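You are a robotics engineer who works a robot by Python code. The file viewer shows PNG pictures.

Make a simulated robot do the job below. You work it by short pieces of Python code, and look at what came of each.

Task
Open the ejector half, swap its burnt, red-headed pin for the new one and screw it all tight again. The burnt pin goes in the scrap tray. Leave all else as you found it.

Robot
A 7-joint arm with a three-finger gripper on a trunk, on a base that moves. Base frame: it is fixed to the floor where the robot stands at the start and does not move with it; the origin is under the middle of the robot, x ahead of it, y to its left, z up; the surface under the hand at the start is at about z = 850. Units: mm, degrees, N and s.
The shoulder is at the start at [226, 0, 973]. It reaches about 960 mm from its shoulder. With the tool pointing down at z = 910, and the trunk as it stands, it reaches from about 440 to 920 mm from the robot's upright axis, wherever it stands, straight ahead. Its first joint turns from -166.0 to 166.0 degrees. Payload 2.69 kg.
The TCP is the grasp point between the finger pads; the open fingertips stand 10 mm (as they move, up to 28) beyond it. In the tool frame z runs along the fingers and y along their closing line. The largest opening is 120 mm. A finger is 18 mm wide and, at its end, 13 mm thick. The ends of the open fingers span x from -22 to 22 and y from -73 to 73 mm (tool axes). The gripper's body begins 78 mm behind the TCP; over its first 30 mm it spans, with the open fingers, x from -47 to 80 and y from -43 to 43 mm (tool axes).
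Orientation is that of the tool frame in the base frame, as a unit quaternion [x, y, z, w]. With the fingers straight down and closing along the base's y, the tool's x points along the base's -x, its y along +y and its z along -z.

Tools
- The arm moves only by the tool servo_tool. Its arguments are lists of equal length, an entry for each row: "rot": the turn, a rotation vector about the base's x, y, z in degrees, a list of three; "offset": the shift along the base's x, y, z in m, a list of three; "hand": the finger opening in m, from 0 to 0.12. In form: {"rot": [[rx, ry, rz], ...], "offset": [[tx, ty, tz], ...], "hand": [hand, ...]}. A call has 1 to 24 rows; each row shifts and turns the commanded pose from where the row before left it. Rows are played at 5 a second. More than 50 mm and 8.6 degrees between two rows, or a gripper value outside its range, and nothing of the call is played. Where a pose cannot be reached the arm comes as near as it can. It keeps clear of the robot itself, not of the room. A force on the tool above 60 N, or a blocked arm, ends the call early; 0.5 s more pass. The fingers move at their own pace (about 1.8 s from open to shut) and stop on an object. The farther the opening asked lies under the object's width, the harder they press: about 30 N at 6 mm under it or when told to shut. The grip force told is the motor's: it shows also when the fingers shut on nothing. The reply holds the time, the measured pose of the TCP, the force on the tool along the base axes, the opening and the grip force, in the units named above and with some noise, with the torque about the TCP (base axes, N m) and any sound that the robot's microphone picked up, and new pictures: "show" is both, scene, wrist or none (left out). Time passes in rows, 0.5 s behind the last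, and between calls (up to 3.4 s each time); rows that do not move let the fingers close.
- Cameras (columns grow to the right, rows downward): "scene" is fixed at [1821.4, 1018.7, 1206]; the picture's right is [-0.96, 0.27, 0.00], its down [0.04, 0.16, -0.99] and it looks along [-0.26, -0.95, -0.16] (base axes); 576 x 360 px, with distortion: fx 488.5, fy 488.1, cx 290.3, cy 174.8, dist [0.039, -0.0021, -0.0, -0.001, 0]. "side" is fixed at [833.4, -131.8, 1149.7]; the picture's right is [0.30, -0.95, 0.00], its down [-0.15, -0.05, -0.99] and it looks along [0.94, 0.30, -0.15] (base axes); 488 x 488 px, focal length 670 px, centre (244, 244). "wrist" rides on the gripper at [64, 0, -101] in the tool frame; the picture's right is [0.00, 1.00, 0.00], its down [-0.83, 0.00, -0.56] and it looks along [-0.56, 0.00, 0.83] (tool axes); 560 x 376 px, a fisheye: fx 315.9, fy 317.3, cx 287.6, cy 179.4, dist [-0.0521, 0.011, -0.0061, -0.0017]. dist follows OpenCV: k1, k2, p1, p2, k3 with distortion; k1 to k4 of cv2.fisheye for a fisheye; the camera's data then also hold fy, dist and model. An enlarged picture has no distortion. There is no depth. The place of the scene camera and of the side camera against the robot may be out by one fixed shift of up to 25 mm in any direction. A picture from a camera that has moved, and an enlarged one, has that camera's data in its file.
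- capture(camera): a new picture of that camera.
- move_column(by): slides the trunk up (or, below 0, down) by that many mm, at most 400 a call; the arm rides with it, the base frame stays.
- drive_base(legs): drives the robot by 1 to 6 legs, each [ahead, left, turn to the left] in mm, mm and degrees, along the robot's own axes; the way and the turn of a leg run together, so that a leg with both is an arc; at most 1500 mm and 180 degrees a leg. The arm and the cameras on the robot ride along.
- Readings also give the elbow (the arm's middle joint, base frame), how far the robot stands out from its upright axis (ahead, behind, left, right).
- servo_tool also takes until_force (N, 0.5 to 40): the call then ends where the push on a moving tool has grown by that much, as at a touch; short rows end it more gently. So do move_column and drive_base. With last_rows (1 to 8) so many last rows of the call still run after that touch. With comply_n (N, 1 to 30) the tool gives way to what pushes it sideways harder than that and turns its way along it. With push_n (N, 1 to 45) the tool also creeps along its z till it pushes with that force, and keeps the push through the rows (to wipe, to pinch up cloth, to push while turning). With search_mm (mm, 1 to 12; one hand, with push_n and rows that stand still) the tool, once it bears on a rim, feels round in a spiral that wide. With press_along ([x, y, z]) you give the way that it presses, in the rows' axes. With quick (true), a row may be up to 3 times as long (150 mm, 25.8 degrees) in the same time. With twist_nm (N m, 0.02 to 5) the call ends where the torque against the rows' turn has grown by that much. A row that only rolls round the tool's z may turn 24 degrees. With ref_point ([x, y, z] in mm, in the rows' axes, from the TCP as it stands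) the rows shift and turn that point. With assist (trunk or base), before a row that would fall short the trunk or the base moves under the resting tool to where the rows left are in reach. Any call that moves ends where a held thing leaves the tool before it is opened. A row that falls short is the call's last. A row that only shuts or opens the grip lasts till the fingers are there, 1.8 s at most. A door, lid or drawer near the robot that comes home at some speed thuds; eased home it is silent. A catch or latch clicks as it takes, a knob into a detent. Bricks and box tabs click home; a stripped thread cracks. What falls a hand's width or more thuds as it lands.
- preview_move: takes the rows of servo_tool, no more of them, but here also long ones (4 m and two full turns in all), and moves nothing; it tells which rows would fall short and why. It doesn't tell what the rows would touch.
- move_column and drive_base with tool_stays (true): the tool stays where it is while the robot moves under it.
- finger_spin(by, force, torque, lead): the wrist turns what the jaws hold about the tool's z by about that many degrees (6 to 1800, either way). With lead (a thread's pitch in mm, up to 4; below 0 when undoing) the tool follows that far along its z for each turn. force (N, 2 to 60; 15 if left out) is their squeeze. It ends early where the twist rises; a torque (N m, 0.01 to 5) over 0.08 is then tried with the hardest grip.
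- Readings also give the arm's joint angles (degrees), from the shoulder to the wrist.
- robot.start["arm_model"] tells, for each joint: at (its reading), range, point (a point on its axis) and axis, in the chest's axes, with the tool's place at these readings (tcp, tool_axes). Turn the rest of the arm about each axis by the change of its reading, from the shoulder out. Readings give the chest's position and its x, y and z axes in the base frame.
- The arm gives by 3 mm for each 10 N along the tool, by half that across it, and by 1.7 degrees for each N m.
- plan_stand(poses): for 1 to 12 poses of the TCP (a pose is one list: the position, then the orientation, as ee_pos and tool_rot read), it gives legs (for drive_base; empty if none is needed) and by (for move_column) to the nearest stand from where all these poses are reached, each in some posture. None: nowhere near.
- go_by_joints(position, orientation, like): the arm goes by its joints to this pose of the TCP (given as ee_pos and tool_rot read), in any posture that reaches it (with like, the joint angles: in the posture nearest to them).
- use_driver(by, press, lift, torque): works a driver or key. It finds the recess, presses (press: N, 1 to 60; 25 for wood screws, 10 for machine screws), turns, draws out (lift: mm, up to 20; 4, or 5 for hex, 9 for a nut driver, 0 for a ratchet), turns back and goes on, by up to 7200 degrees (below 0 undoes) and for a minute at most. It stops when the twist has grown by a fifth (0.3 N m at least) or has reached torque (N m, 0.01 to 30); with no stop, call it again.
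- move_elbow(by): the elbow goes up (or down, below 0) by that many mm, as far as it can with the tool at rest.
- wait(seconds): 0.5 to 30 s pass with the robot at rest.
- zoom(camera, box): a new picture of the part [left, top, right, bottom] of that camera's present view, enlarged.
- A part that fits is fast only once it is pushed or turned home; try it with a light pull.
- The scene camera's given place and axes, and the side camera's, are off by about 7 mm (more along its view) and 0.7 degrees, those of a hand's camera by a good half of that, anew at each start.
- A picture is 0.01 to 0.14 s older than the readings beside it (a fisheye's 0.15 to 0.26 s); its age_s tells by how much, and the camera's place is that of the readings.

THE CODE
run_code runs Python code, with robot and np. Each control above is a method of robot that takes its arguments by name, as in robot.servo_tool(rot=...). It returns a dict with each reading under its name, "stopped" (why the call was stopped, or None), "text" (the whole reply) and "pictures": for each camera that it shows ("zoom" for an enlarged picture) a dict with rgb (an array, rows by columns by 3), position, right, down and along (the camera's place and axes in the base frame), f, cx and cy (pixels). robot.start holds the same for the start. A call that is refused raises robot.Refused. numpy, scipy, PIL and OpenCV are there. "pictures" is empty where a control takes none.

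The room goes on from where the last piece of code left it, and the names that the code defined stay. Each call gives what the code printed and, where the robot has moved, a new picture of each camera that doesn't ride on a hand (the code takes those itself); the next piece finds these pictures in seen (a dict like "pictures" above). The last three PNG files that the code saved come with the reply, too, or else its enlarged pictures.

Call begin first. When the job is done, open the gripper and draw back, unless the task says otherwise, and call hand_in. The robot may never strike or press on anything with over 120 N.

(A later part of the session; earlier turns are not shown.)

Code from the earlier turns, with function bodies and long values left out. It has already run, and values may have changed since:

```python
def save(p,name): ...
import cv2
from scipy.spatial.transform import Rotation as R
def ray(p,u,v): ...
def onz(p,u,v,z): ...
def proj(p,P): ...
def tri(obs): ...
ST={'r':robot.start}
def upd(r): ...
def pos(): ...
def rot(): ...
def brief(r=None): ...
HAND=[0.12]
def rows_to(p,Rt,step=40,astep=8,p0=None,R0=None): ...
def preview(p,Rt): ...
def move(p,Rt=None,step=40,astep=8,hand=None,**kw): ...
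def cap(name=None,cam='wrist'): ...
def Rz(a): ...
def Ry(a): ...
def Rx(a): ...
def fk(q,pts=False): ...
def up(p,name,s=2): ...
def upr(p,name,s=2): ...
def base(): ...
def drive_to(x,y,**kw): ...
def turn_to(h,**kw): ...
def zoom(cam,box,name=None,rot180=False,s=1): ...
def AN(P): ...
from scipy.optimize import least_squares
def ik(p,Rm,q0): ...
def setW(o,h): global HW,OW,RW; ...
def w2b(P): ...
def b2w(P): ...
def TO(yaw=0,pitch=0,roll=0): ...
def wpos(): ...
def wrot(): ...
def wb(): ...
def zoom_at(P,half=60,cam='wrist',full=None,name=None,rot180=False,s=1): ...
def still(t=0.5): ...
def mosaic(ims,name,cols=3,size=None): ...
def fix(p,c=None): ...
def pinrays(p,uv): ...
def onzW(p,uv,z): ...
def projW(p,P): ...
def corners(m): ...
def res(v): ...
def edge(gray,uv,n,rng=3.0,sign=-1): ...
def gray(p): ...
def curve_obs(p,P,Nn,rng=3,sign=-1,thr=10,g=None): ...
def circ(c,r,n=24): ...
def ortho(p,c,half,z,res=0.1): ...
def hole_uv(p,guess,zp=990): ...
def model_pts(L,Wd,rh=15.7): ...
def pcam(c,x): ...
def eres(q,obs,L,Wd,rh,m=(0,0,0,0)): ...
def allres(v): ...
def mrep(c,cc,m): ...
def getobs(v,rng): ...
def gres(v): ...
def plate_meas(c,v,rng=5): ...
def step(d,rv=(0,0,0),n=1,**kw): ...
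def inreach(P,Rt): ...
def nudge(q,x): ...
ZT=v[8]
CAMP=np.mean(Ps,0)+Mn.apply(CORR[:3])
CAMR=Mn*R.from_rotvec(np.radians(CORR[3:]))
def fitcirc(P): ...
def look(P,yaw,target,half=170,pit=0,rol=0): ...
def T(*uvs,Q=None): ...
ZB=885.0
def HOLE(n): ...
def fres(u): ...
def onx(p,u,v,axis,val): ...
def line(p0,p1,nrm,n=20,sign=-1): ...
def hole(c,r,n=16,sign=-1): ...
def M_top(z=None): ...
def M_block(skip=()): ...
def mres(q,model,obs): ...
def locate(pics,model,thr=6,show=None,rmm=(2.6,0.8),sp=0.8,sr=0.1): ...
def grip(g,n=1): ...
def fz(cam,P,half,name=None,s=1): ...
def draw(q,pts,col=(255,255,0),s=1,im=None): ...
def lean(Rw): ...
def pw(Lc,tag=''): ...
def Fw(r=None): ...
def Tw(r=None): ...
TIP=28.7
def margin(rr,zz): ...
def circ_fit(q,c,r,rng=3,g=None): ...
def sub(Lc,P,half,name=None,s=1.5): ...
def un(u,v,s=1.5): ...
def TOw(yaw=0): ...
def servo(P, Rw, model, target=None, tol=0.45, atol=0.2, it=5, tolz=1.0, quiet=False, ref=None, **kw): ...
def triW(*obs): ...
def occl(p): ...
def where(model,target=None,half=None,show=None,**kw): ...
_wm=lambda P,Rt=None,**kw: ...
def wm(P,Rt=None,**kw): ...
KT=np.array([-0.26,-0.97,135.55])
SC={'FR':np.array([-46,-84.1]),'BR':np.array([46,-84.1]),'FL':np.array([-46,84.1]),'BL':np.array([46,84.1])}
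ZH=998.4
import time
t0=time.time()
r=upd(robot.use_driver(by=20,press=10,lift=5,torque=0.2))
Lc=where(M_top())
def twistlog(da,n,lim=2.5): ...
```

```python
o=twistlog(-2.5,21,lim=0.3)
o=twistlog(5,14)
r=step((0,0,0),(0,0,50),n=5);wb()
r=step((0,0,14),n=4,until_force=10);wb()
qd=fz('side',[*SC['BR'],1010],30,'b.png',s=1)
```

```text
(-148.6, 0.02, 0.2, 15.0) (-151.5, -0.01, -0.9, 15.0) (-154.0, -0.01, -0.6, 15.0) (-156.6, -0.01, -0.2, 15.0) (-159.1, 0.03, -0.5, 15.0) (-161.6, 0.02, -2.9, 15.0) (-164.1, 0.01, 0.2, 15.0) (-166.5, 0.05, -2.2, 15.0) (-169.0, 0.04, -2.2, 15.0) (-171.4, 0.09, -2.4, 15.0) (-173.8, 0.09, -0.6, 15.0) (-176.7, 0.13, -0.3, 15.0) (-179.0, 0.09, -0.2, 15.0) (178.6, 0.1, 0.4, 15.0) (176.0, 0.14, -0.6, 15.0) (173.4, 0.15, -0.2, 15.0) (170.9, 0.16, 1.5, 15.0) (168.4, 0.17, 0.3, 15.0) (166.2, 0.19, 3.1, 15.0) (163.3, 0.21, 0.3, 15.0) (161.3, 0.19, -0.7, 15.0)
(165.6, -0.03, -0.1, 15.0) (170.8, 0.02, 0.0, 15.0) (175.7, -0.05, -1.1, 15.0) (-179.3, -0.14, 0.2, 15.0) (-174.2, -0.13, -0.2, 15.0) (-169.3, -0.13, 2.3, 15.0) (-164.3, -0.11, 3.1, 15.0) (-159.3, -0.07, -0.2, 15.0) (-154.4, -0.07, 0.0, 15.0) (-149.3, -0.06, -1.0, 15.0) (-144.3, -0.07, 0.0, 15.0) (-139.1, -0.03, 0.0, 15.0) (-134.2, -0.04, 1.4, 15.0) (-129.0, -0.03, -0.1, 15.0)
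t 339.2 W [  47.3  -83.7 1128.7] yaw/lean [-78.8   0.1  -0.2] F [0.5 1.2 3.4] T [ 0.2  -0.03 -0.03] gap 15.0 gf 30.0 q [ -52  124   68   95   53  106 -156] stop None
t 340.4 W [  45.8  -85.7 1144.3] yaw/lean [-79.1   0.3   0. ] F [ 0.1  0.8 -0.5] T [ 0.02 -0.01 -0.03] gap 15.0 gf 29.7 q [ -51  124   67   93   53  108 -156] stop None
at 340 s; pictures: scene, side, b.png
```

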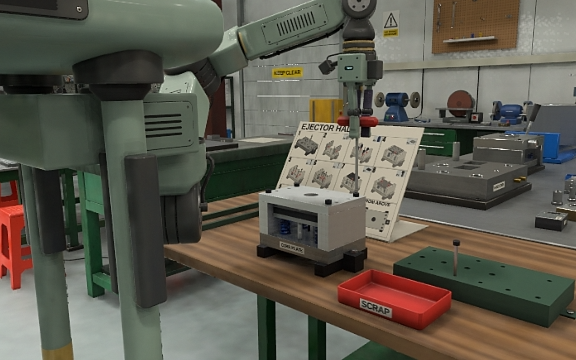

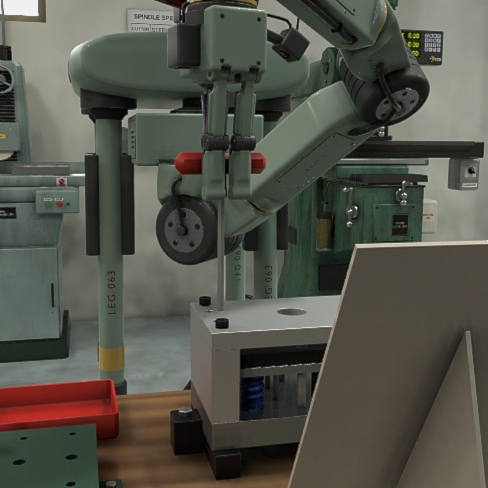

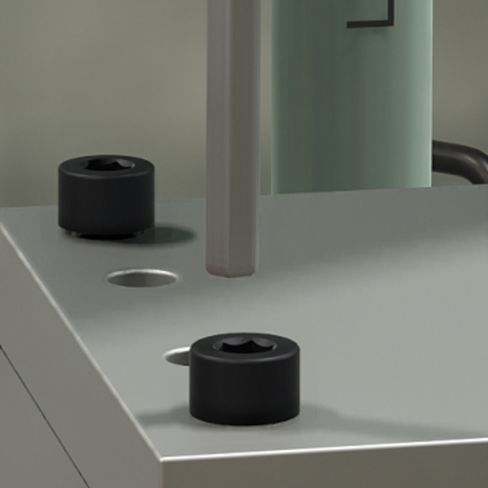

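```python
def unwind(yaw_to,P=None):
    # turn about z the way that joint 7 allows
    cur=wrot()[0];q7=ST['r']['joint angles'][6]
    best=min([yaw_to-cur+360*k for k in(-1,0,1)],key=lambda d:max(0,abs(q7-d)-160)*100+abs(d))
    n=int(np.ceil(abs(best)/15))
    if abs(best)>20: step((0,0,0),(0,0,best),n=n);still()
def drv(**kw):
    r=upd(robot.use_driver(**kw));print(r['text'].split('chest axes')[1].split('\n',1)[1]);still();wb();return r
still();unwind(30)
wm([*SC['FL'],1145],TO(30));wb()
Lc=servo([*SC['FL'],ZH+5],TOw(30),M_top(),ref=KT,tol=0.8,atol=0.3,it=3)
drv(by=-6,press=10,lift=5)
qs=fz('scene',[*SC['FL'],1010],18,'a.png',s=1)
```

```text
t 347.2 W [ -42.5   73.9 1143.9] yaw/lean [29.8 -0.1  0. ] F [ 0.9  0.1 -1. ] T [-0.03 -0.02  0.01] gap 15.0 gf 29.8 q [-79 115  52 106  52 115 106] stop None
servo it2 err [ 0.35  0.05 -0.3 ] true [ -46.39   84.26 1139.25] [30.26  0.28 -0.21] read [ -46.2   84.3 1139.5] fit 114 116 0.04
turned: 0.0
stopped: the wrist has no room to roll
t 358.1 W [ -47.    84.7 1133.6] yaw/lean [30.3  0.2 -0.3] F [-0.2 -0.1  6. ] T [ 0.03 -0.02  0.  ] gap 15.0 gf 30.3 q [-81 114  52 107  53 115 106] stop None
at 358 s; pictures: scene, side, a.png
```

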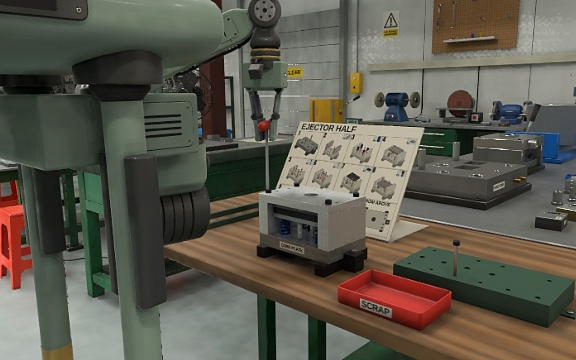

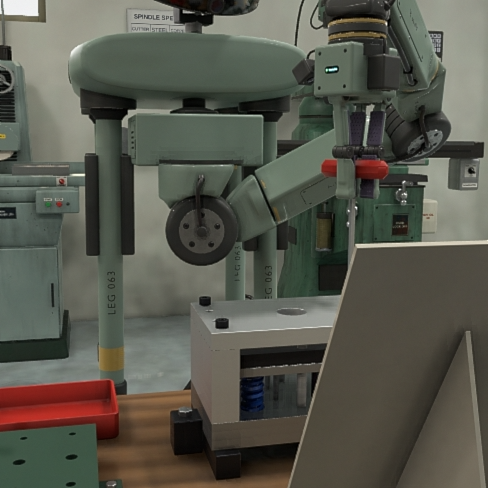

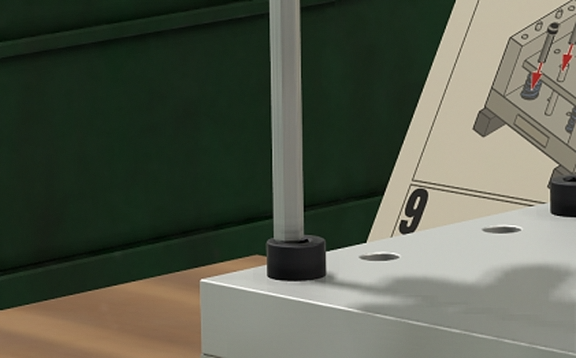

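```python
step((0,0,6),n=2);still()
def balance():
    q=ST['r']['joint angles'];m2,m6=124-q[1],115-q[5]
    if m6<m2-2 and m6<7:
        upd(robot.move_elbow(by=float(min((m2-m6)/2,9-m6)*5)));still()
    return ST['r']['joint angles']
print(balance())
Lc=servo([*SC['FL'],ZH+4],TOw(30),M_top(),ref=KT,tol=0.8,atol=0.3,it=3);print(balance())
drv(by=-6,press=10,lift=5)
qs=fz('scene',[*SC['FL'],1010],18,'a.png',s=1)
```

```text
[-80.5, 114.1, 52.1, 106.3, 52.7, 115.4, 106.7]
servo it1 err [0.07 0.23 0.5 ] true [ -46.15   84.08 1137.45] [30.26  0.26 -0.21] read [ -45.1   84.5 1138.1] fit 114 116 0.04
[-80.4, 113.9, 52.3, 106.6, 52.8, 115.2, 106.6]
turned: 0.0
stopped: the wrist has no room to roll
t 372.0 W [ -46.6   83.4 1132. ] yaw/lean [30.3 -0.2 -0.2] F [-0.3  0.1  5.8] T [ 0.06 -0.07  0.02] gap 15.0 gf 29.6 q [-81 113  52 108  53 115 106] stop None
at 372 s; pictures: scene, side, a.png
```

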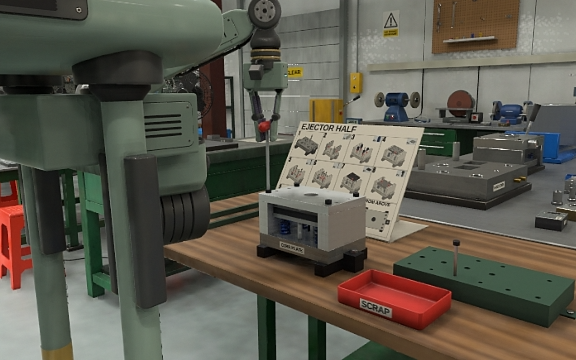

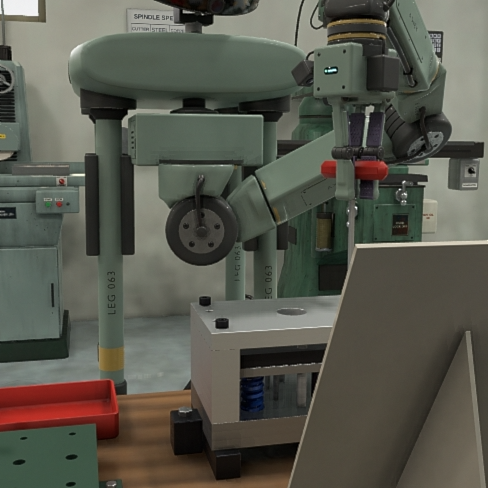

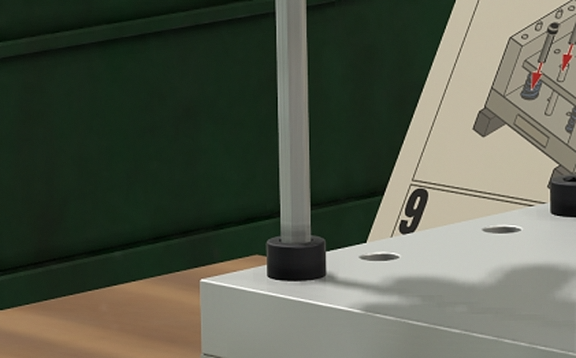

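```python
step((0,0,14),n=2);still()
B=w2b([-605,140,0]);drive_to(B[0],B[1],tool_stays=True);still();wb();print(b2w([*base()[:2],0]))
print(balance())
Lc=servo([*SC['FL'],ZH+5],TOw(0),M_top(),ref=KT,tol=0.8,atol=0.3,it=3);print(balance())
drv(by=-6,press=10,lift=5)
qs=fz('scene',[*SC['FL'],1010],18,'a.png',s=1)
```

```text
base [2007.1  361.5 -148.8] None
t 374.6 W [ -46.7   84.9 1139.7] yaw/lean [30.2 -0.  -0.2] F [-0.3  0.7 -0.8] T [-0.03  0.01  0.03] gap 15.0 gf 29.8 q [-80 114  52 107  53 115 106] stop None
[-604.921  -24.665    0.   ]
[-80.0, 114.0, 51.8, 106.6, 52.7, 115.3, 105.8]
servo it2 err [-0.25 -0.19 -0.74] true [ -46.46   85.   1139.69] [ 0.11 -0.19 -0.11] read [ -46.6   85.  1139.6] fit 133 136 0.05
[-80.1, 113.8, 51.6, 106.5, 52.8, 115.4, 136.2]
turned: 0.0
stopped: the wrist has no room to roll
t 390.1 W [ -45.9   84.3 1129.9] yaw/lean [ 0.2 -0.3 -0.2] F [-0.8  0.   7. ] T [-0.02  0.03  0.01] gap 15.0 gf 29.8 q [-80 112  52 108  54 115 136] stop None
at 390 s; pictures: scene, side, a.png
```

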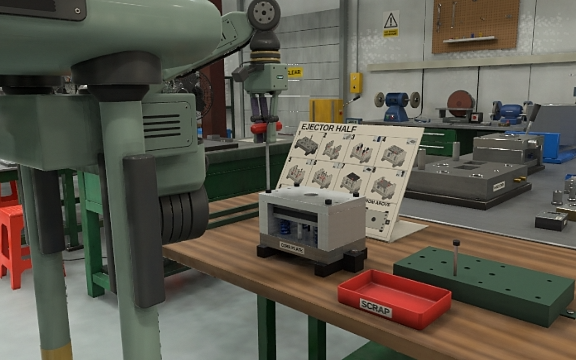

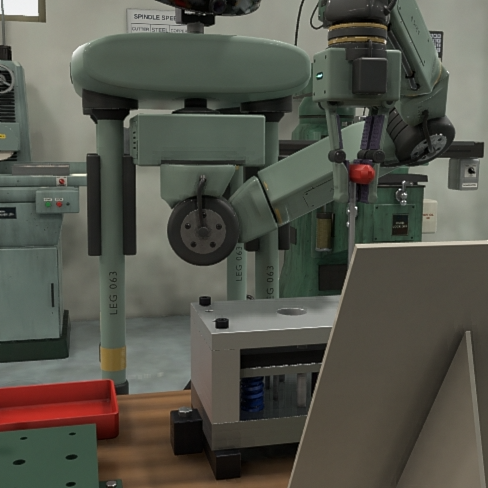

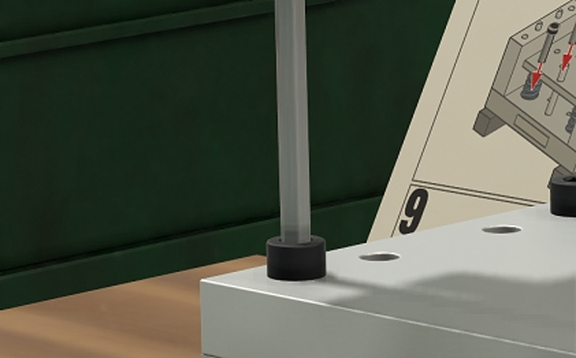

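```python
o=twistlog(2.5,22,lim=0.6)
r=step((0,0,0),(0,0,90),n=9,twist_nm=0.4);wb()
qs=fz('scene',[*SC['FL'],1010],18,'a.png',s=1)
```

```text
(2.5, -0.01, 5.0, 15.0) (5.0, -0.03, 4.6, 15.0) (7.4, -0.09, 7.0, 15.0) (9.6, -0.13, 5.0, 15.0) (12.3, -0.13, 5.1, 15.0) (14.9, -0.11, 5.0, 15.0) (17.3, -0.09, 5.8, 15.0) (19.7, -0.08, 4.6, 15.0) (22.2, -0.08, 4.7, 15.0) (24.7, -0.05, 5.6, 15.0) (27.4, -0.02, 4.3, 15.0) (29.8, -0.02, 4.5, 15.0) (32.6, -0.04, 1.9, 15.0) (34.9, -0.03, 2.6, 15.0) (37.5, -0.05, 3.4, 15.0) (39.9, -0.01, 2.8, 15.0) (42.5, -0.01, 3.1, 15.0) (44.9, 0.0, 3.3, 15.0) (47.5, -0.01, 2.3, 15.0) (50.0, 0.01, 5.7, 15.0) (52.4, -0.03, 6.0, 15.0) (54.9, -0.02, 5.1, 15.0)
t 403.4 W [ -45.7   85.3 1129.4] yaw/lean [145.1   0.2   0.3] F [ 0.6 -1.8  6.5] T [-0.09 -0.07 -0.03] gap 15.0 gf 30.1 q [-81 113  53 108  53 114  -9] stop None
at 403 s; pictures: scene, side, a.png
```

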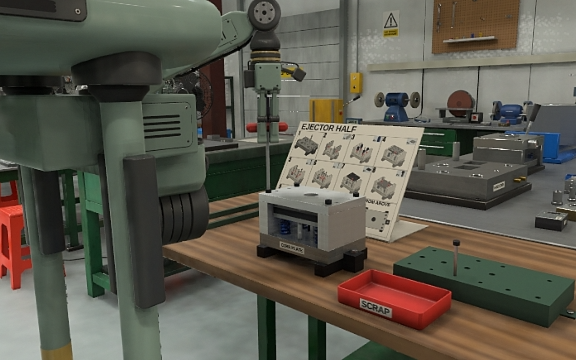

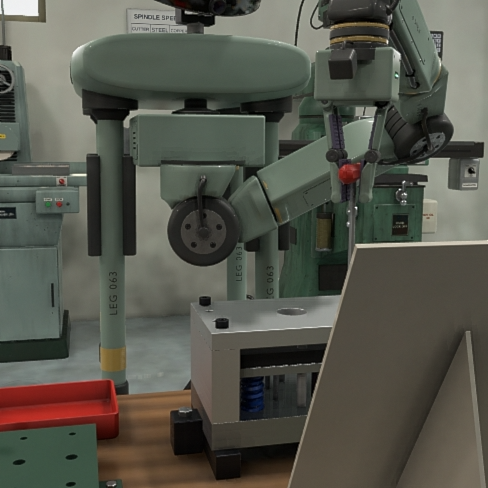

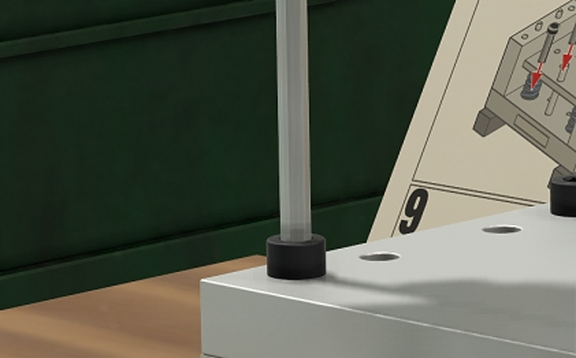

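```python
r=step((0,0,14),n=4,until_force=12);still();wb()
unwind(0);wm([*SC['BL'],1142],TO(0));print(balance())
Lc=servo([*SC['BL'],ZH+5],TOw(0),M_top(),ref=KT,tol=0.8,atol=0.3,it=3);print(balance())
drv(by=-150,press=10,lift=5)
qs=fz('scene',[*SC['BL'],1010],18,'a.png',s=1)
```

```text
t 405.1 W [ -45.6   86.7 1139.3] yaw/lean [145.1   0.3  -0. ] F [-0.8  0.4  0.3] T [-0.03  0.04  0.01] gap 15.0 gf 29.8 q [-80 114  52 106  52 115  -8] stop None
[-69.0, 118.8, 63.7, 90.7, 58.3, 112.4, 144.6]
servo it1 err [ 0.16  0.32 -0.1 ] true [  45.36   84.58 1139.05] [ 0.09 -0.09 -0.07] read [  46.2   86.3 1138.9] fit 124 130 0.11
[-69.2, 118.5, 63.7, 91.1, 58.4, 112.2, 144.6]
turned: 0.0
stopped: the wrist has no room to roll
t 422.5 W [  46.4   85.4 1127.8] yaw/lean [0.2 0.1 0.1] F [-0.6 -0.9  2.9] T [-0.06  0.05 -0.04] gap 15.0 gf 30.0 q [-67 114  61  92  62 116 142] stop None
at 423 s; pictures: scene, side, a.png
```

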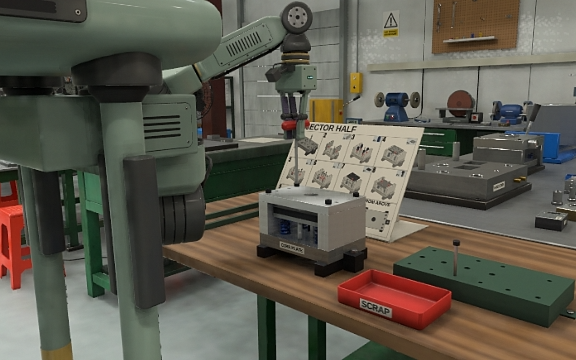

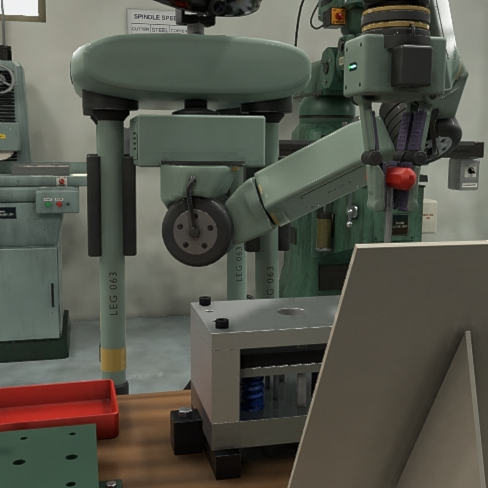

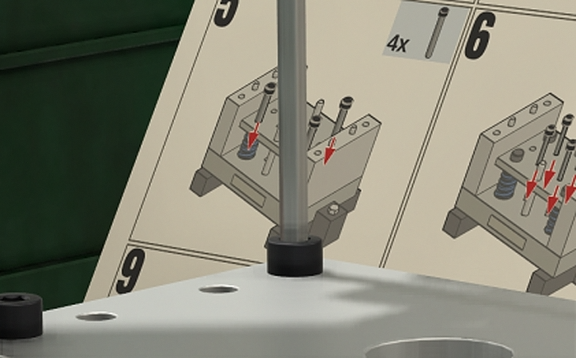

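```python
o=twistlog(2.5,18,lim=0.6)
r=step((0,0,0),(0,0,100),n=10,twist_nm=0.4);wb()
r=step((0,0,15),n=4,until_force=12);still();wb()
Lc=where(M_top());pw(Lc)
qs=fz('scene',[0,0,1000],30,'a.png',s=2)
```

```text
(2.8, -0.04, 2.2, 15.0) (5.0, -0.03, 6.3, 15.0) (7.3, -0.04, 2.8, 15.0) (9.6, -0.11, 2.9, 15.0) (12.5, -0.12, 3.1, 15.0) (14.6, -0.12, 3.1, 15.0) (17.3, -0.09, 5.5, 15.0) (20.1, -0.09, 6.0, 15.0) (22.2, -0.09, 1.8, 15.0) (24.8, -0.04, 2.1, 15.0) (27.6, -0.02, 2.7, 15.0) (29.9, -0.05, 2.9, 15.0) (32.2, -0.02, 3.9, 15.0) (34.8, -0.02, 3.2, 15.0) (37.2, 0.01, 2.4, 15.0) (40.1, -0.02, 2.9, 15.0) (42.5, -0.05, 3.4, 15.0) (45.2, -0.02, 3.1, 15.0)
t 433.9 W [  46.3   85.  1129.8] yaw/lean [145.3  -0.   -0.3] F [-0.5 -0.6  1.3] T [ 0.   -0.01 -0.03] gap 15.0 gf 30.1 q [-70 120  66  93  58 110   0] stop None
t 435.5 W [  45.9   84.1 1141.7] yaw/lean [145.    0.1  -0.3] F [-0.1 -0.2 -1.3] T [ 0.   -0.01 -0.01] gap 15.0 gf 29.7 q [-70 121  65  91  57 111   1] stop None
 true [  46.03   84.01 1141.94] [145.02   0.1   -0.31] read [  45.9   84.1 1141.7] fit 103 103 0.06
at 436 s; pictures: scene, side, a.png
```

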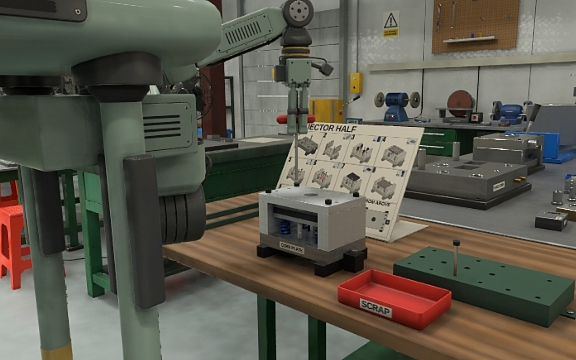

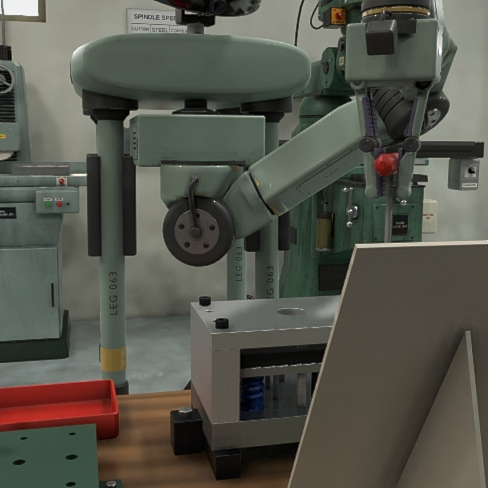

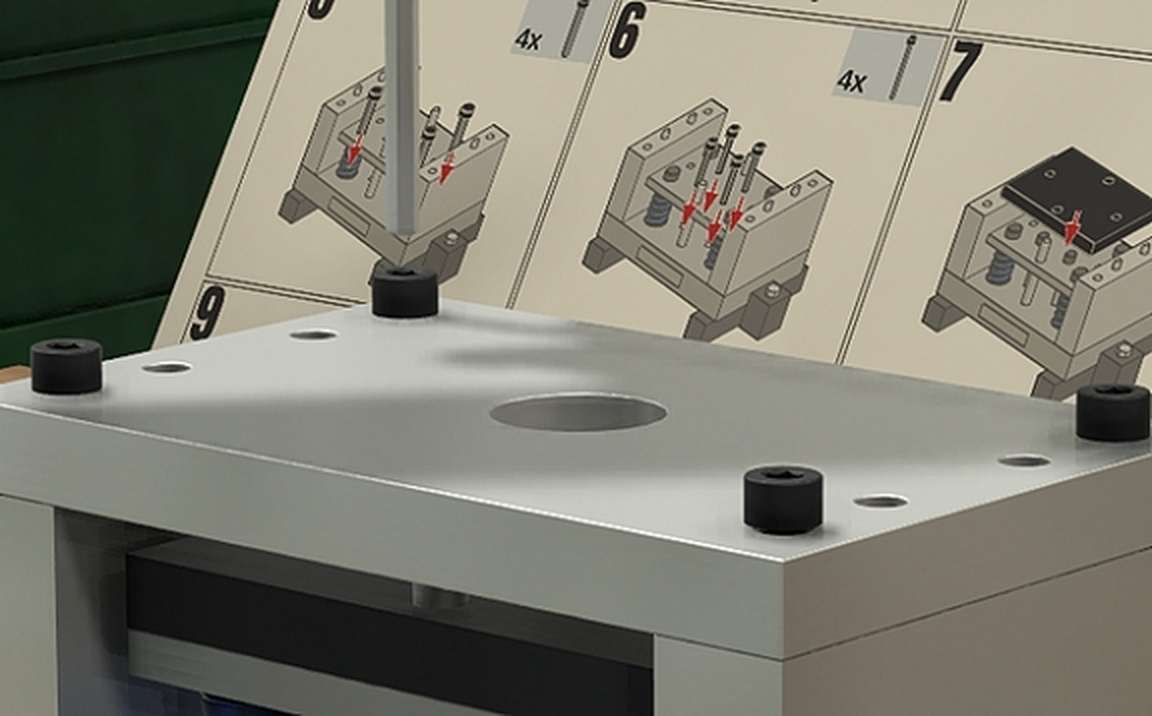

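```python
step((0,0,6),n=1);unwind(0);wm([0,-84,1146],TO(0))
Lc=where(M_top());pw(Lc);tp=Lc['tcp']+Lc['R'].apply(KT)
qs=fz('scene',tp,12);qd=fz('side',tp,18)
mosaic([draw(qs,[tp]),draw(qd,[tp])],'a.png',2)
wm([20,-200,1140],TO(0));wm([60,-380,1090],TO(0));wm([105,-444.5,1040],TO(0));wb()
KH=np.array([105.0,-444.55,ZB])
Lc=servo(KH+[0,0,4],TOw(0),M_block(),ref=KT,tol=0.45,atol=0.3,it=6)
qs=fz('scene',KH,14);mosaic([draw(qs,[KH,Lc['tcp']+Lc['R'].apply(KT)])],'b.png',1)
```

```text
true [  -0.94  -86.81 1148.89] [-0.09 -0.14 -0.16] read [  -0.3  -87.5 1150. ] fit 138 159 0.12
t 446.1 W [ 103.8 -443.5 1038.5] yaw/lean [-0.  -0.1  0.1] F [-0.2 -0.2 -0.3] T [0.02 0.01 0.  ] gap 15.0 gf 29.9 q [ 13 113  90  51  72 104 114] stop None
servo it2 err [ 0.29 -0.22 -0.21] true [ 104.36 -443.16 1024.76] [-0.11 -0.04  0.08] read [ 105.3 -443.7 1024.6] fit 112 168 0.26
at 449 s; pictures: scene, side, a.png, b.png
```

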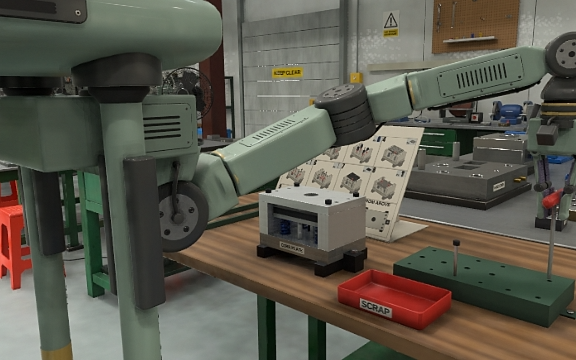

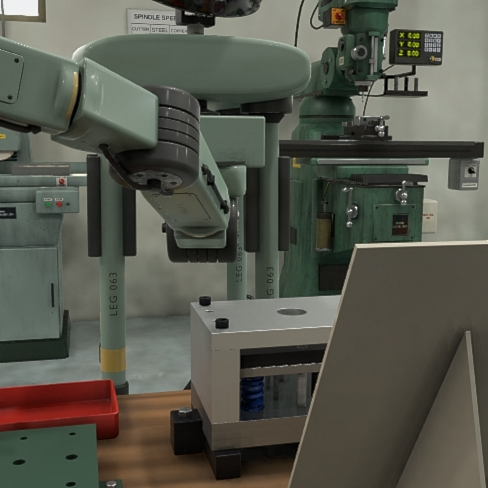

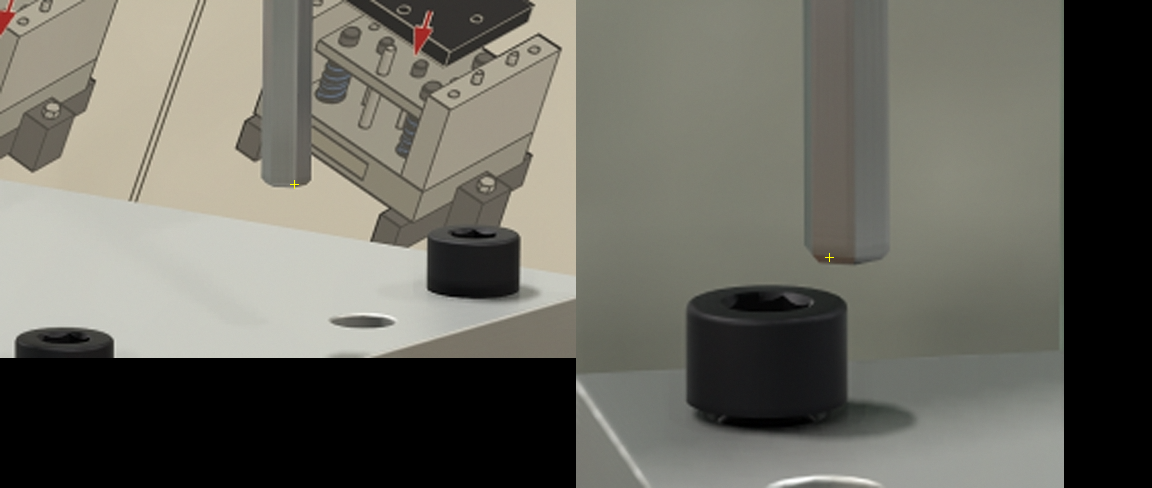

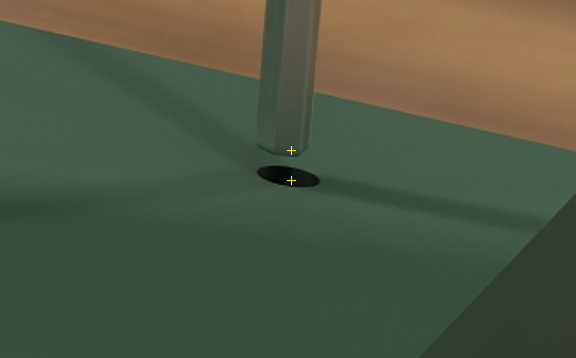

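```python
def mres(q,model,obs,b=0):
    out=[]
    for m,e in zip(model,obs):
        if len(e)==0: continue
        P=onzW(q,e,m['P'][0,2])
        out.append((P-m['P'][0])@m['N'][0] if m['k']=='l' else np.hypot(*(P-m['c'])[:,:2].T)-m['r']-b)
    return np.concatenate(out) if out else np.zeros(0)
def locate(pics,model,thr=None,show=None,rmm=(2.6,0.8),sp=0.8,sr=0.1):
    if isinstance(pics,dict): pics=[pics]
    Q0=[fix(p) for p in pics];x=np.zeros(7);G=[gray(p) for p in pics];OC=[occl(p) for p in pics];thr=thr or 4
    for rm in rmm:
        O=[]
        for q0,g,oc in zip(Q0,G,OC):
            q=nudge(q0,x);o=[]
            for m in model:
                sc=q['f']/np.linalg.norm(w2b(m['P'].mean(0))-q['position'])
                e=curve_obs(q,m['P'],m['N'],rng=max(1.5,rm*sc),sign=m['sign'],thr=thr,g=g)
                if len(e): e=e[~oc[e[:,1].round().astype(int),e[:,0].round().astype(int)]]
                o.append(e)
            O.append(o)
        def f(x): return np.r_[np.concatenate([mres(nudge(q0,x),model,o,x[6]) for q0,o in zip(Q0,O)])/0.2,x[:3]/sp,x[3:6]/sr*1.5,x[6]/0.3]
        x=least_squares(f,x,loss='soft_l1',f_scale=2).x
        x=least_squares(f,x,loss='cauchy',f_scale=1.5).x
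    e=f(x)[:-7]*0.2;Q=[nudge(q0,x) for q0 in Q0];q=Q[0]
    Rt=R.from_matrix(np.array([q['right'],q['down'],q['along']]).T)*CAMR.inv();tcp=b2w(q['position']-Rt.apply(CAMP))
    if show:
        ims=[]
        for qq in Q[::-1]:
            im=np.asarray(qq['rgb']).astype('uint8').copy();im=cv2.resize(im,None,fx=1.5,fy=1.5,interpolation=cv2.INTER_CUBIC)
            for m in model:
                for u,v in projW(qq,m['P']):
                    if abs(u)<3000 and abs(v)<3000: cv2.circle(im,(int(u*1.5+.75),int(v*1.5+.75)),1,(255,255,0),-1)
            ims.append(im[::-1,::-1])
        mosaic(ims,show,len(ims))
    return dict(q=q,Q=Q,x=x,tcp=tcp,R=RW.inv()*Rt,n=int((np.abs(e)<0.3).sum()),N=len(e),med=float(np.median(np.abs(e))) if len(e) else None)
KT=np.array([-0.2,0.4,135.55])
Lc=servo(KH+[0,0,3],TOw(0),M_block(),ref=KT,tol=0.45,atol=0.3,it=6);print(Lc['x'])
r=step((0,0,-10),n=8,until_force=3);still();wb()
qs=fz('scene',KH,14,'a.png')
```

```text
servo it1 err [ 0.38  0.11 -0.95] true [ 104.15 -444.91 1024.5 ] [-0.11 -0.11  0.06] read [ 104.5 -446.4 1023.5] fit 169 169 0.03
[-0.139 -0.016 -0.04  -0.119 -0.042 -0.015  0.263]
t 452.3 W [ 104.8 -446.1 1020.2] yaw/lean [-0.  -0.1  0.1] F [-0.2 -1.4 -0.4] T [ 0.04  0.   -0.03] gap 15.0 gf 29.7 q [ 13 112  90  53  72 103 113] stop None
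at 452 s; pictures: scene, side, a.png
```

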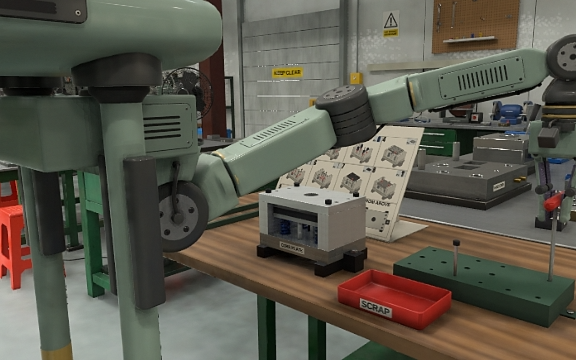

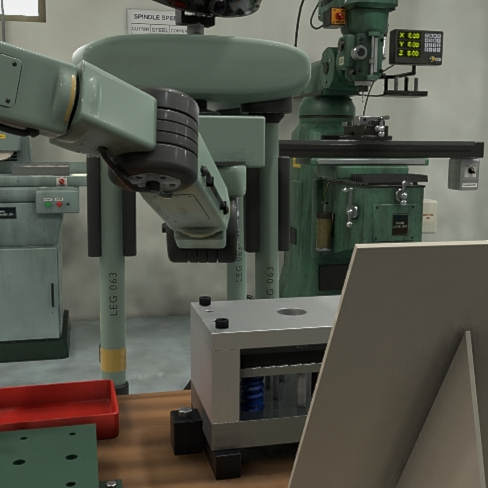

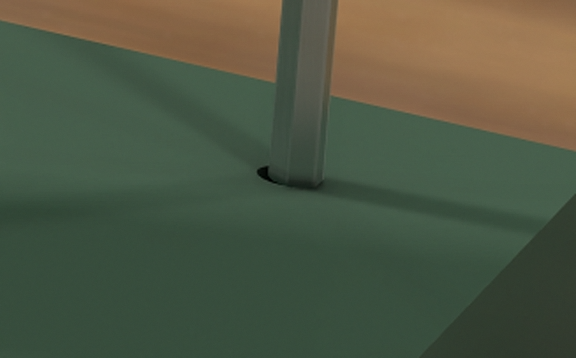

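```python
def tail(r): return r['text'].split('chest axes')[1].split('\n',1)[1] if '\n' in r['text'].split('chest axes')[1] else ''
def search(push=5,mm=3,n=4):
    r=upd(robot.servo_tool(rot=[[0,0,0]]*n,offset=[[0,0,0]]*n,hand=[HAND[0]]*n,push_n=push,search_mm=mm));print(tail(r));still();wb();return r
search(5,3)
Lc=where(M_block());pw(Lc)
qs=fz('scene',KH+[0,0,55],45,'a.png',s=1.5)
```

```text
t 472.8 W [ 105.5 -447.9  989.6] yaw/lean [ 0.4  0.1 -0.1] F [-0.   3.1  4.5] T [0.26 0.01 0.01] gap 15.0 gf 29.9 q [ 12 109  91  56  74 100 111] stop None
 true [ 104.6  -446.75  990.69] [ 0.28  0.08 -0.2 ] read [ 105.5 -447.9  989.6] fit 172 173 0.04
at 473 s; pictures: scene, side, a.png
```

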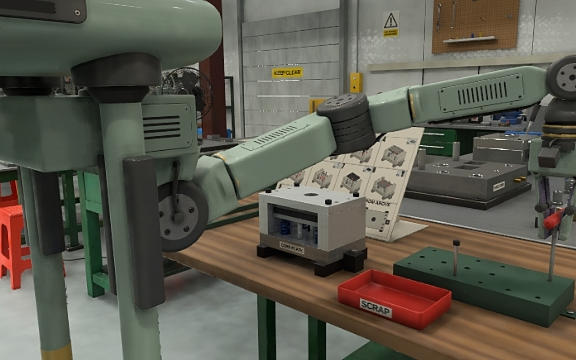

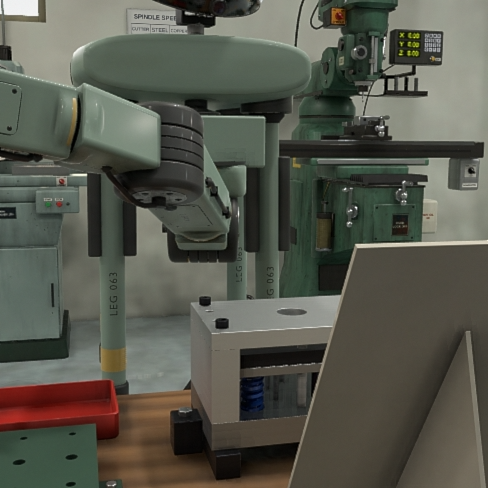

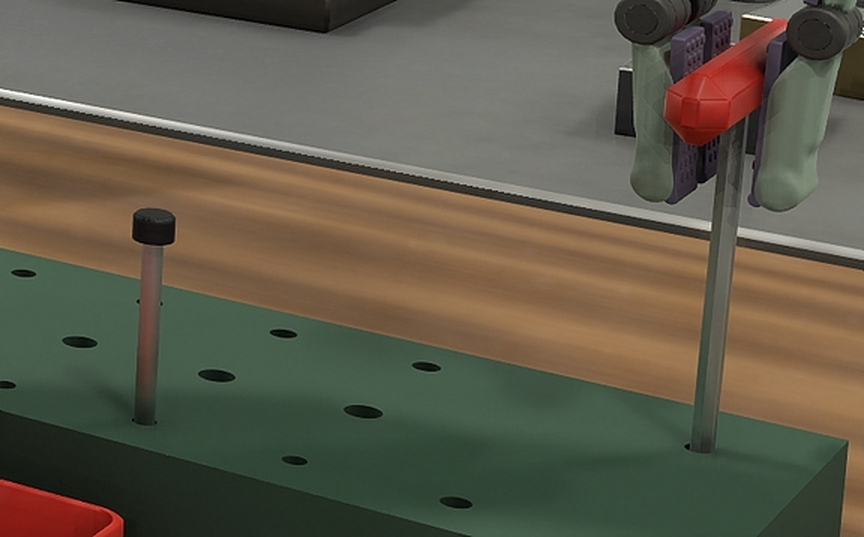

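```python
step((0.3,2.2,0.7),n=2);still();wb()
grip(40);step((0,0,60),n=4);still()
wm([0,-250,1080],TO(30));wm([*SC['FR'],1045],TO(30),hand=0.026)
ZG=ZT+TIP+1.5
Lc=servo([*SC['FR'],ZG+12],TOw(30),M_top(),tol=1,atol=0.3,it=3)
r=step((0,0,-11),n=4,until_force=4);print(r['stopped'])
Lc=servo([*SC['FR'],ZG+1],TOw(30),M_top(),tol=0.6,atol=0.3,it=4,tolz=0.7);wb()
qs=fz('scene',[*SC['FR'],1005],18);qd=fz('side',[*SC['FR'],1005],30)
z=zoom_at([*SC['FR'],998],45)
mosaic([qs['rgb'],qd['rgb'],z['rgb'][::-1,::-1]],'a.png',3)
```

```text
t 473.8 W [ 105.1 -447.6  989.6] yaw/lean [ 0.3  0.1 -0.1] F [-0.1  0.8  4.9] T [ 0.17 -0.08 -0.04] gap 15.0 gf 29.9 q [ 11 109  91  56  74 100 111] stop None
servo it2 err [-0.11 -0.07  0.88] true [ -45.89  -84.03 1031.63] [30.21 -0.04  0.02] read [ -45.5  -85.3 1032.1] fit 56 66 0.09
None
servo it1 err [ 0.05  0.34 -0.53] true [ -46.05  -84.44 1022.03] [30.18 -0.03  0.03] read [ -46.   -84.4 1021.1] fit 64 71 0.08
t 486.2 W [ -46.   -84.4 1021.1] yaw/lean [30.2  0.   0. ] F [-0.2 -0.2 -1.1] T [ 0.05 -0.02 -0.04] gap 26.1 gf 0.0 q [-57 107  61 123  59 104  75] stop None
at 486 s; pictures: scene, side, a.png
```

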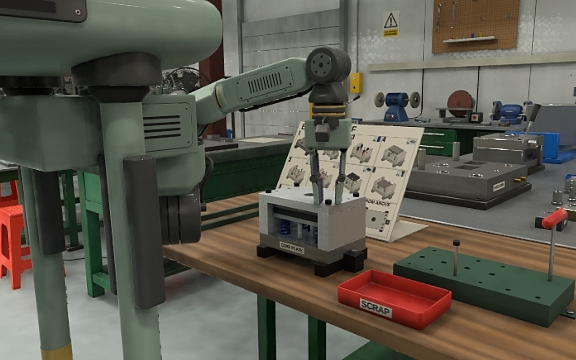

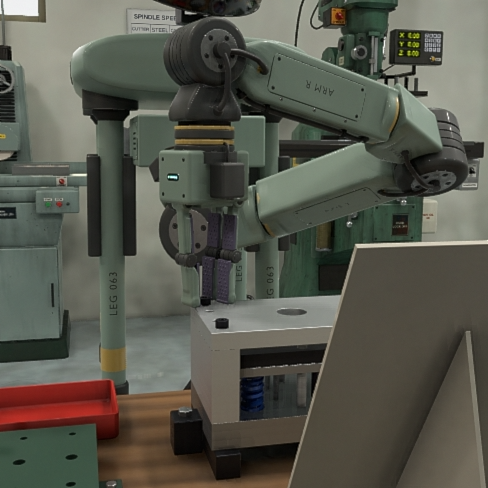

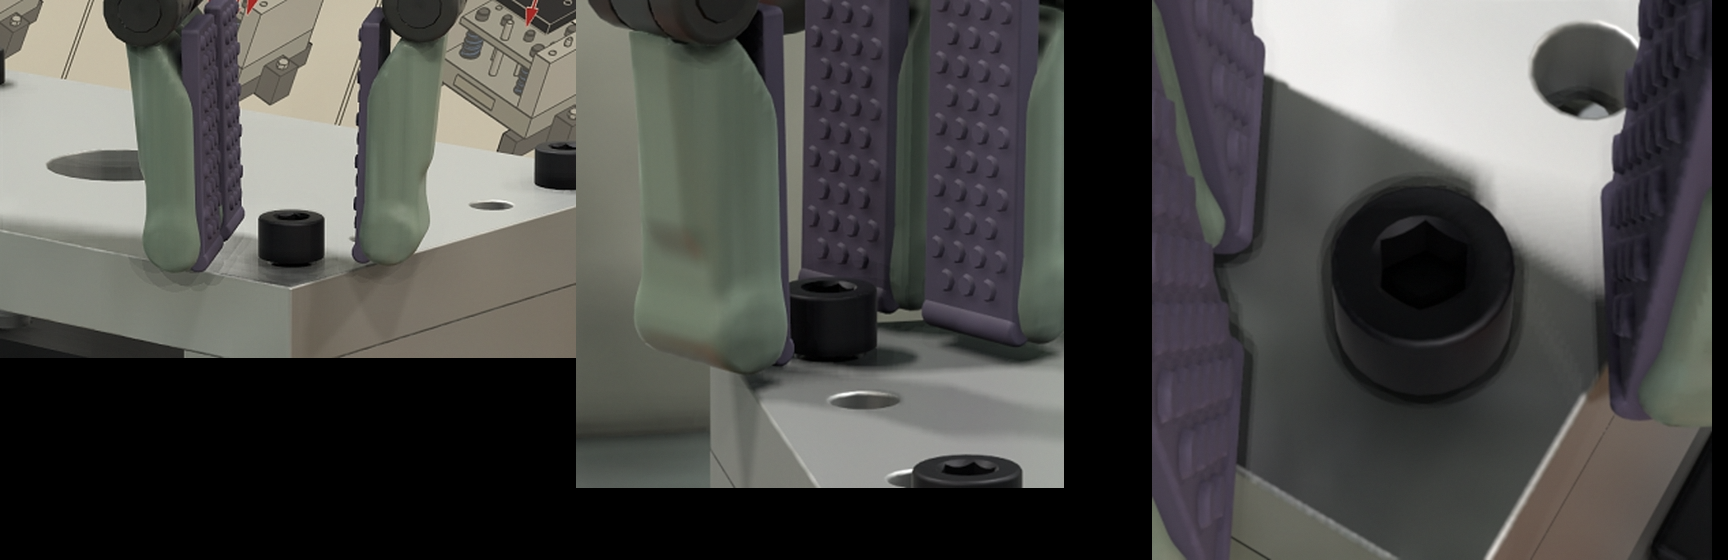

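```python
step((0,0,-1.3),n=1);still()
def spin(**kw):
    t0=time.time();r=upd(robot.finger_spin(**kw));print(tail(r),'| wall',round(time.time()-t0));HAND[0]=0.0 if r['gripper_force']>3 else r['finger_gap']/1000;still();wb();return r
r=spin(by=-720,force=15,lead=-1.25)
qs=fz('scene',[*SC['FR'],1005],18);qd=fz('side',[*SC['FR'],1005],30)
z=zoom_at([*SC['FR'],998],45)
mosaic([qs['rgb'],qd['rgb'],z['rgb'][::-1,::-1]],'a.png',3)
```

```text
fingers rolled: -674.0
strokes: 7 | wall 36
t 550.9 W [ -44.2  -84.8 1022.4] yaw/lean [-16.4  -0.5  -0.4] F [-0.4 -0.   0.6] T [0.01 0.02 0.01] gap 18.4 gf 0.0 q [-50  95  55 124  65 115 115] stop None
at 551 s; pictures: scene, side, a.png
```

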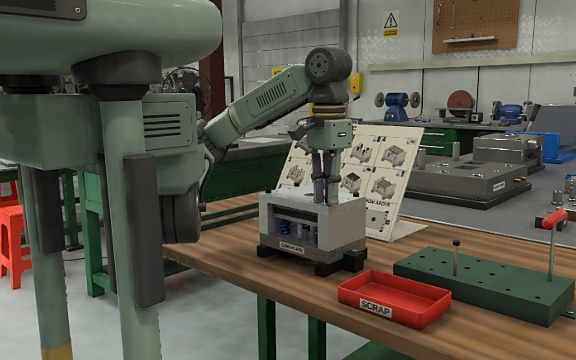

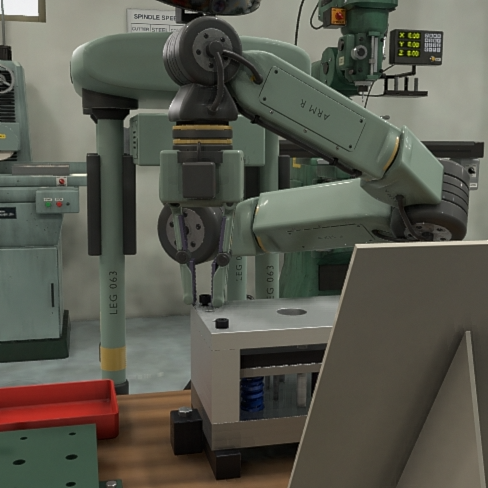

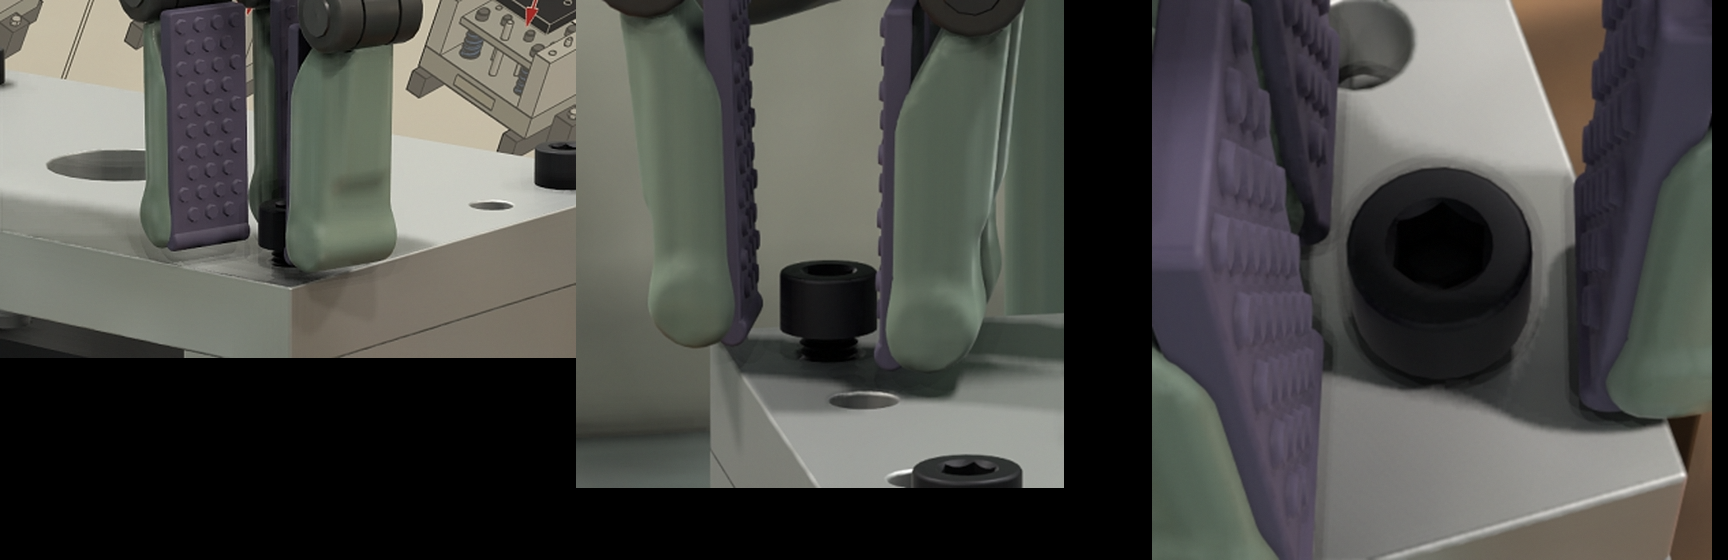

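```python
def views(P,name='a.png',wz=45):
    qs=fz('scene',P,20);qd=fz('side',P,32);z=zoom_at(P,wz)
    mosaic([qs['rgb'],qd['rgb'],z['rgb'][::-1,::-1]],name,3);return qs,qd,z
def elbow_up():
    q=ST['r']['joint angles'];m2,m6=124-q[1],115-q[5]
    if m6<m2-2 and m6<8:
        upd(robot.move_elbow(by=float(min((m2-m6)/2,13-m6)*6)));still()
elbow_up();wb()
yaw=wrot()[0]
Lc=servo([*SC['FR'],1022.5],TOw(yaw),M_top(),tol=0.6,atol=0.3,it=3)
r=spin(by=-1800,force=15,lead=-1.25)
_=views([*SC['FR'],1008])
```

```text
t 552.4 W [ -44.1  -84.8 1022.4] yaw/lean [-16.4  -0.5  -0.4] F [-0.6 -0.6  1.3] T [ 0.   -0.01  0.03] gap 18.4 gf 0.0 q [-59 110  62 124  58 101 123] stop None
servo it3 err [-0.09  1.03  0.97] true [ -45.91  -85.13 1021.53] [-16.45  -0.15  -0.01] read [ -45.5  -85.4 1020.8] fit 118 120 0.06
fingers rolled: -667.0
strokes: 6 | wall 30
t 619.5 W [ -46.3  -83.4 1022.3] yaw/lean [-10.9  -0.2   0.6] F [-0.1  0.1  0.2] T [-0.03 -0.04  0.  ] gap 18.0 gf 0.1 q [-50  96  54 123  64 115 110] stop None
at 620 s; pictures: scene, side, a.png
```

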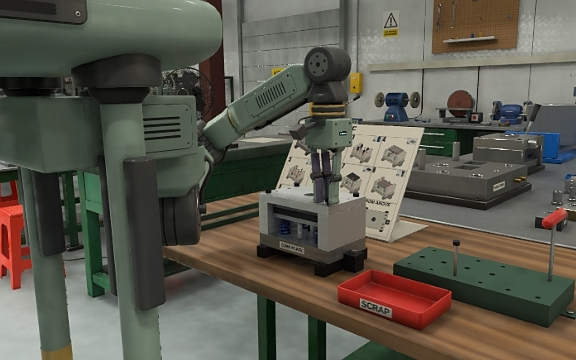

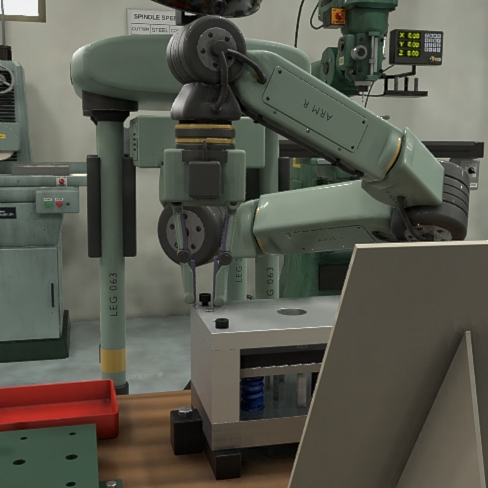

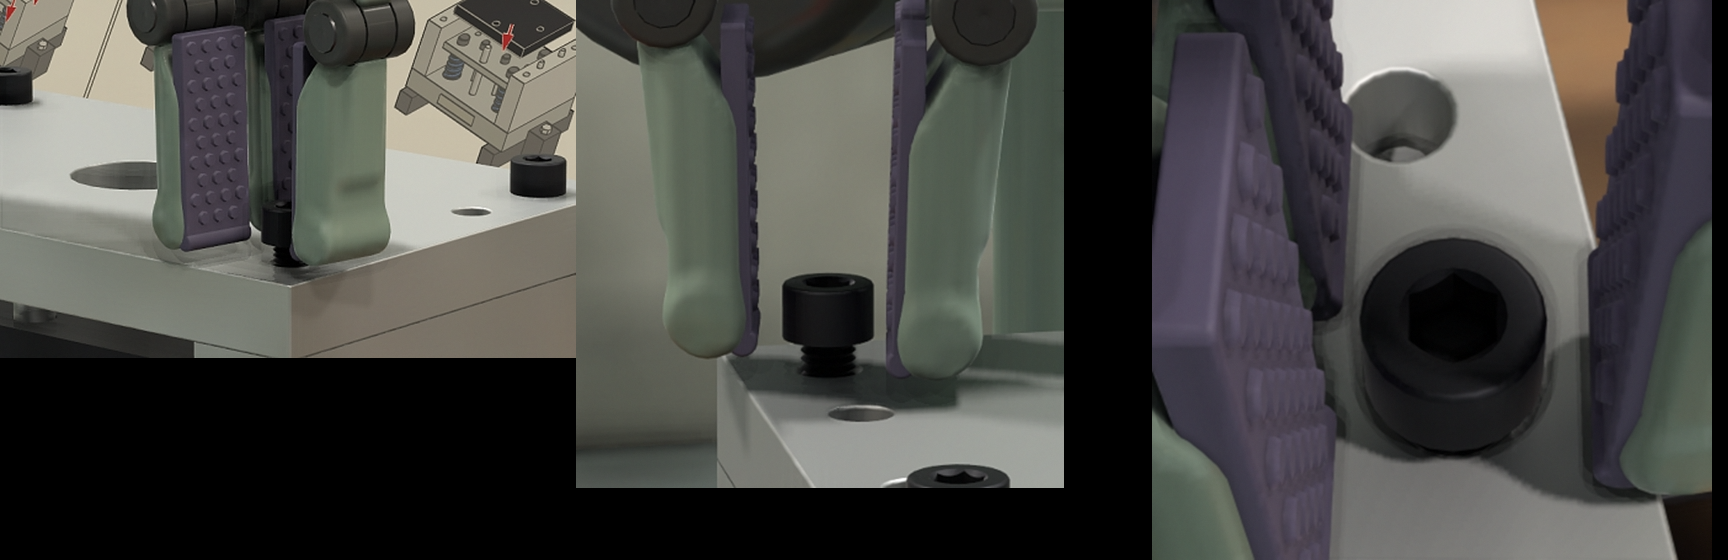

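```python
qd=fz('side',[*SC['FR'],1000],16);print([onx(qd,u,v,0,-46).round(1) for u,v in[(244,244)]])
elbow_up()
grip(0);still();wb()
r=step((0,0,8),n=8,until_force=5);print(r['stopped']);still();wb()
_=views([*SC['FR'],1008])
```

```text
[array([ -46. ,  -85.2, 1000.9])]
t 622.5 W [ -46.3  -83.4 1022.2] yaw/lean [-10.9  -0.1   0.7] F [ 0.2  0.3 -0.1] T [-0.    0.01  0.  ] gap 11.0 gf 30.2 q [-59 110  61 123  58 101 118] stop None
stopped in row 4: the force on the tool changed by as much as was asked; the commanded pose now lies on the row's line, as far along as the tool got
t 624.2 W [ -46.3  -83.4 1022.2] yaw/lean [-10.9  -0.2   0.6] F [-0.2  0.5  1.1] T [ 0.01 -0.03 -0.03] gap 11.0 gf 30.4 q [-59 109  61 123  58 101 118] stop None
at 624 s; pictures: scene, side, a.png
```

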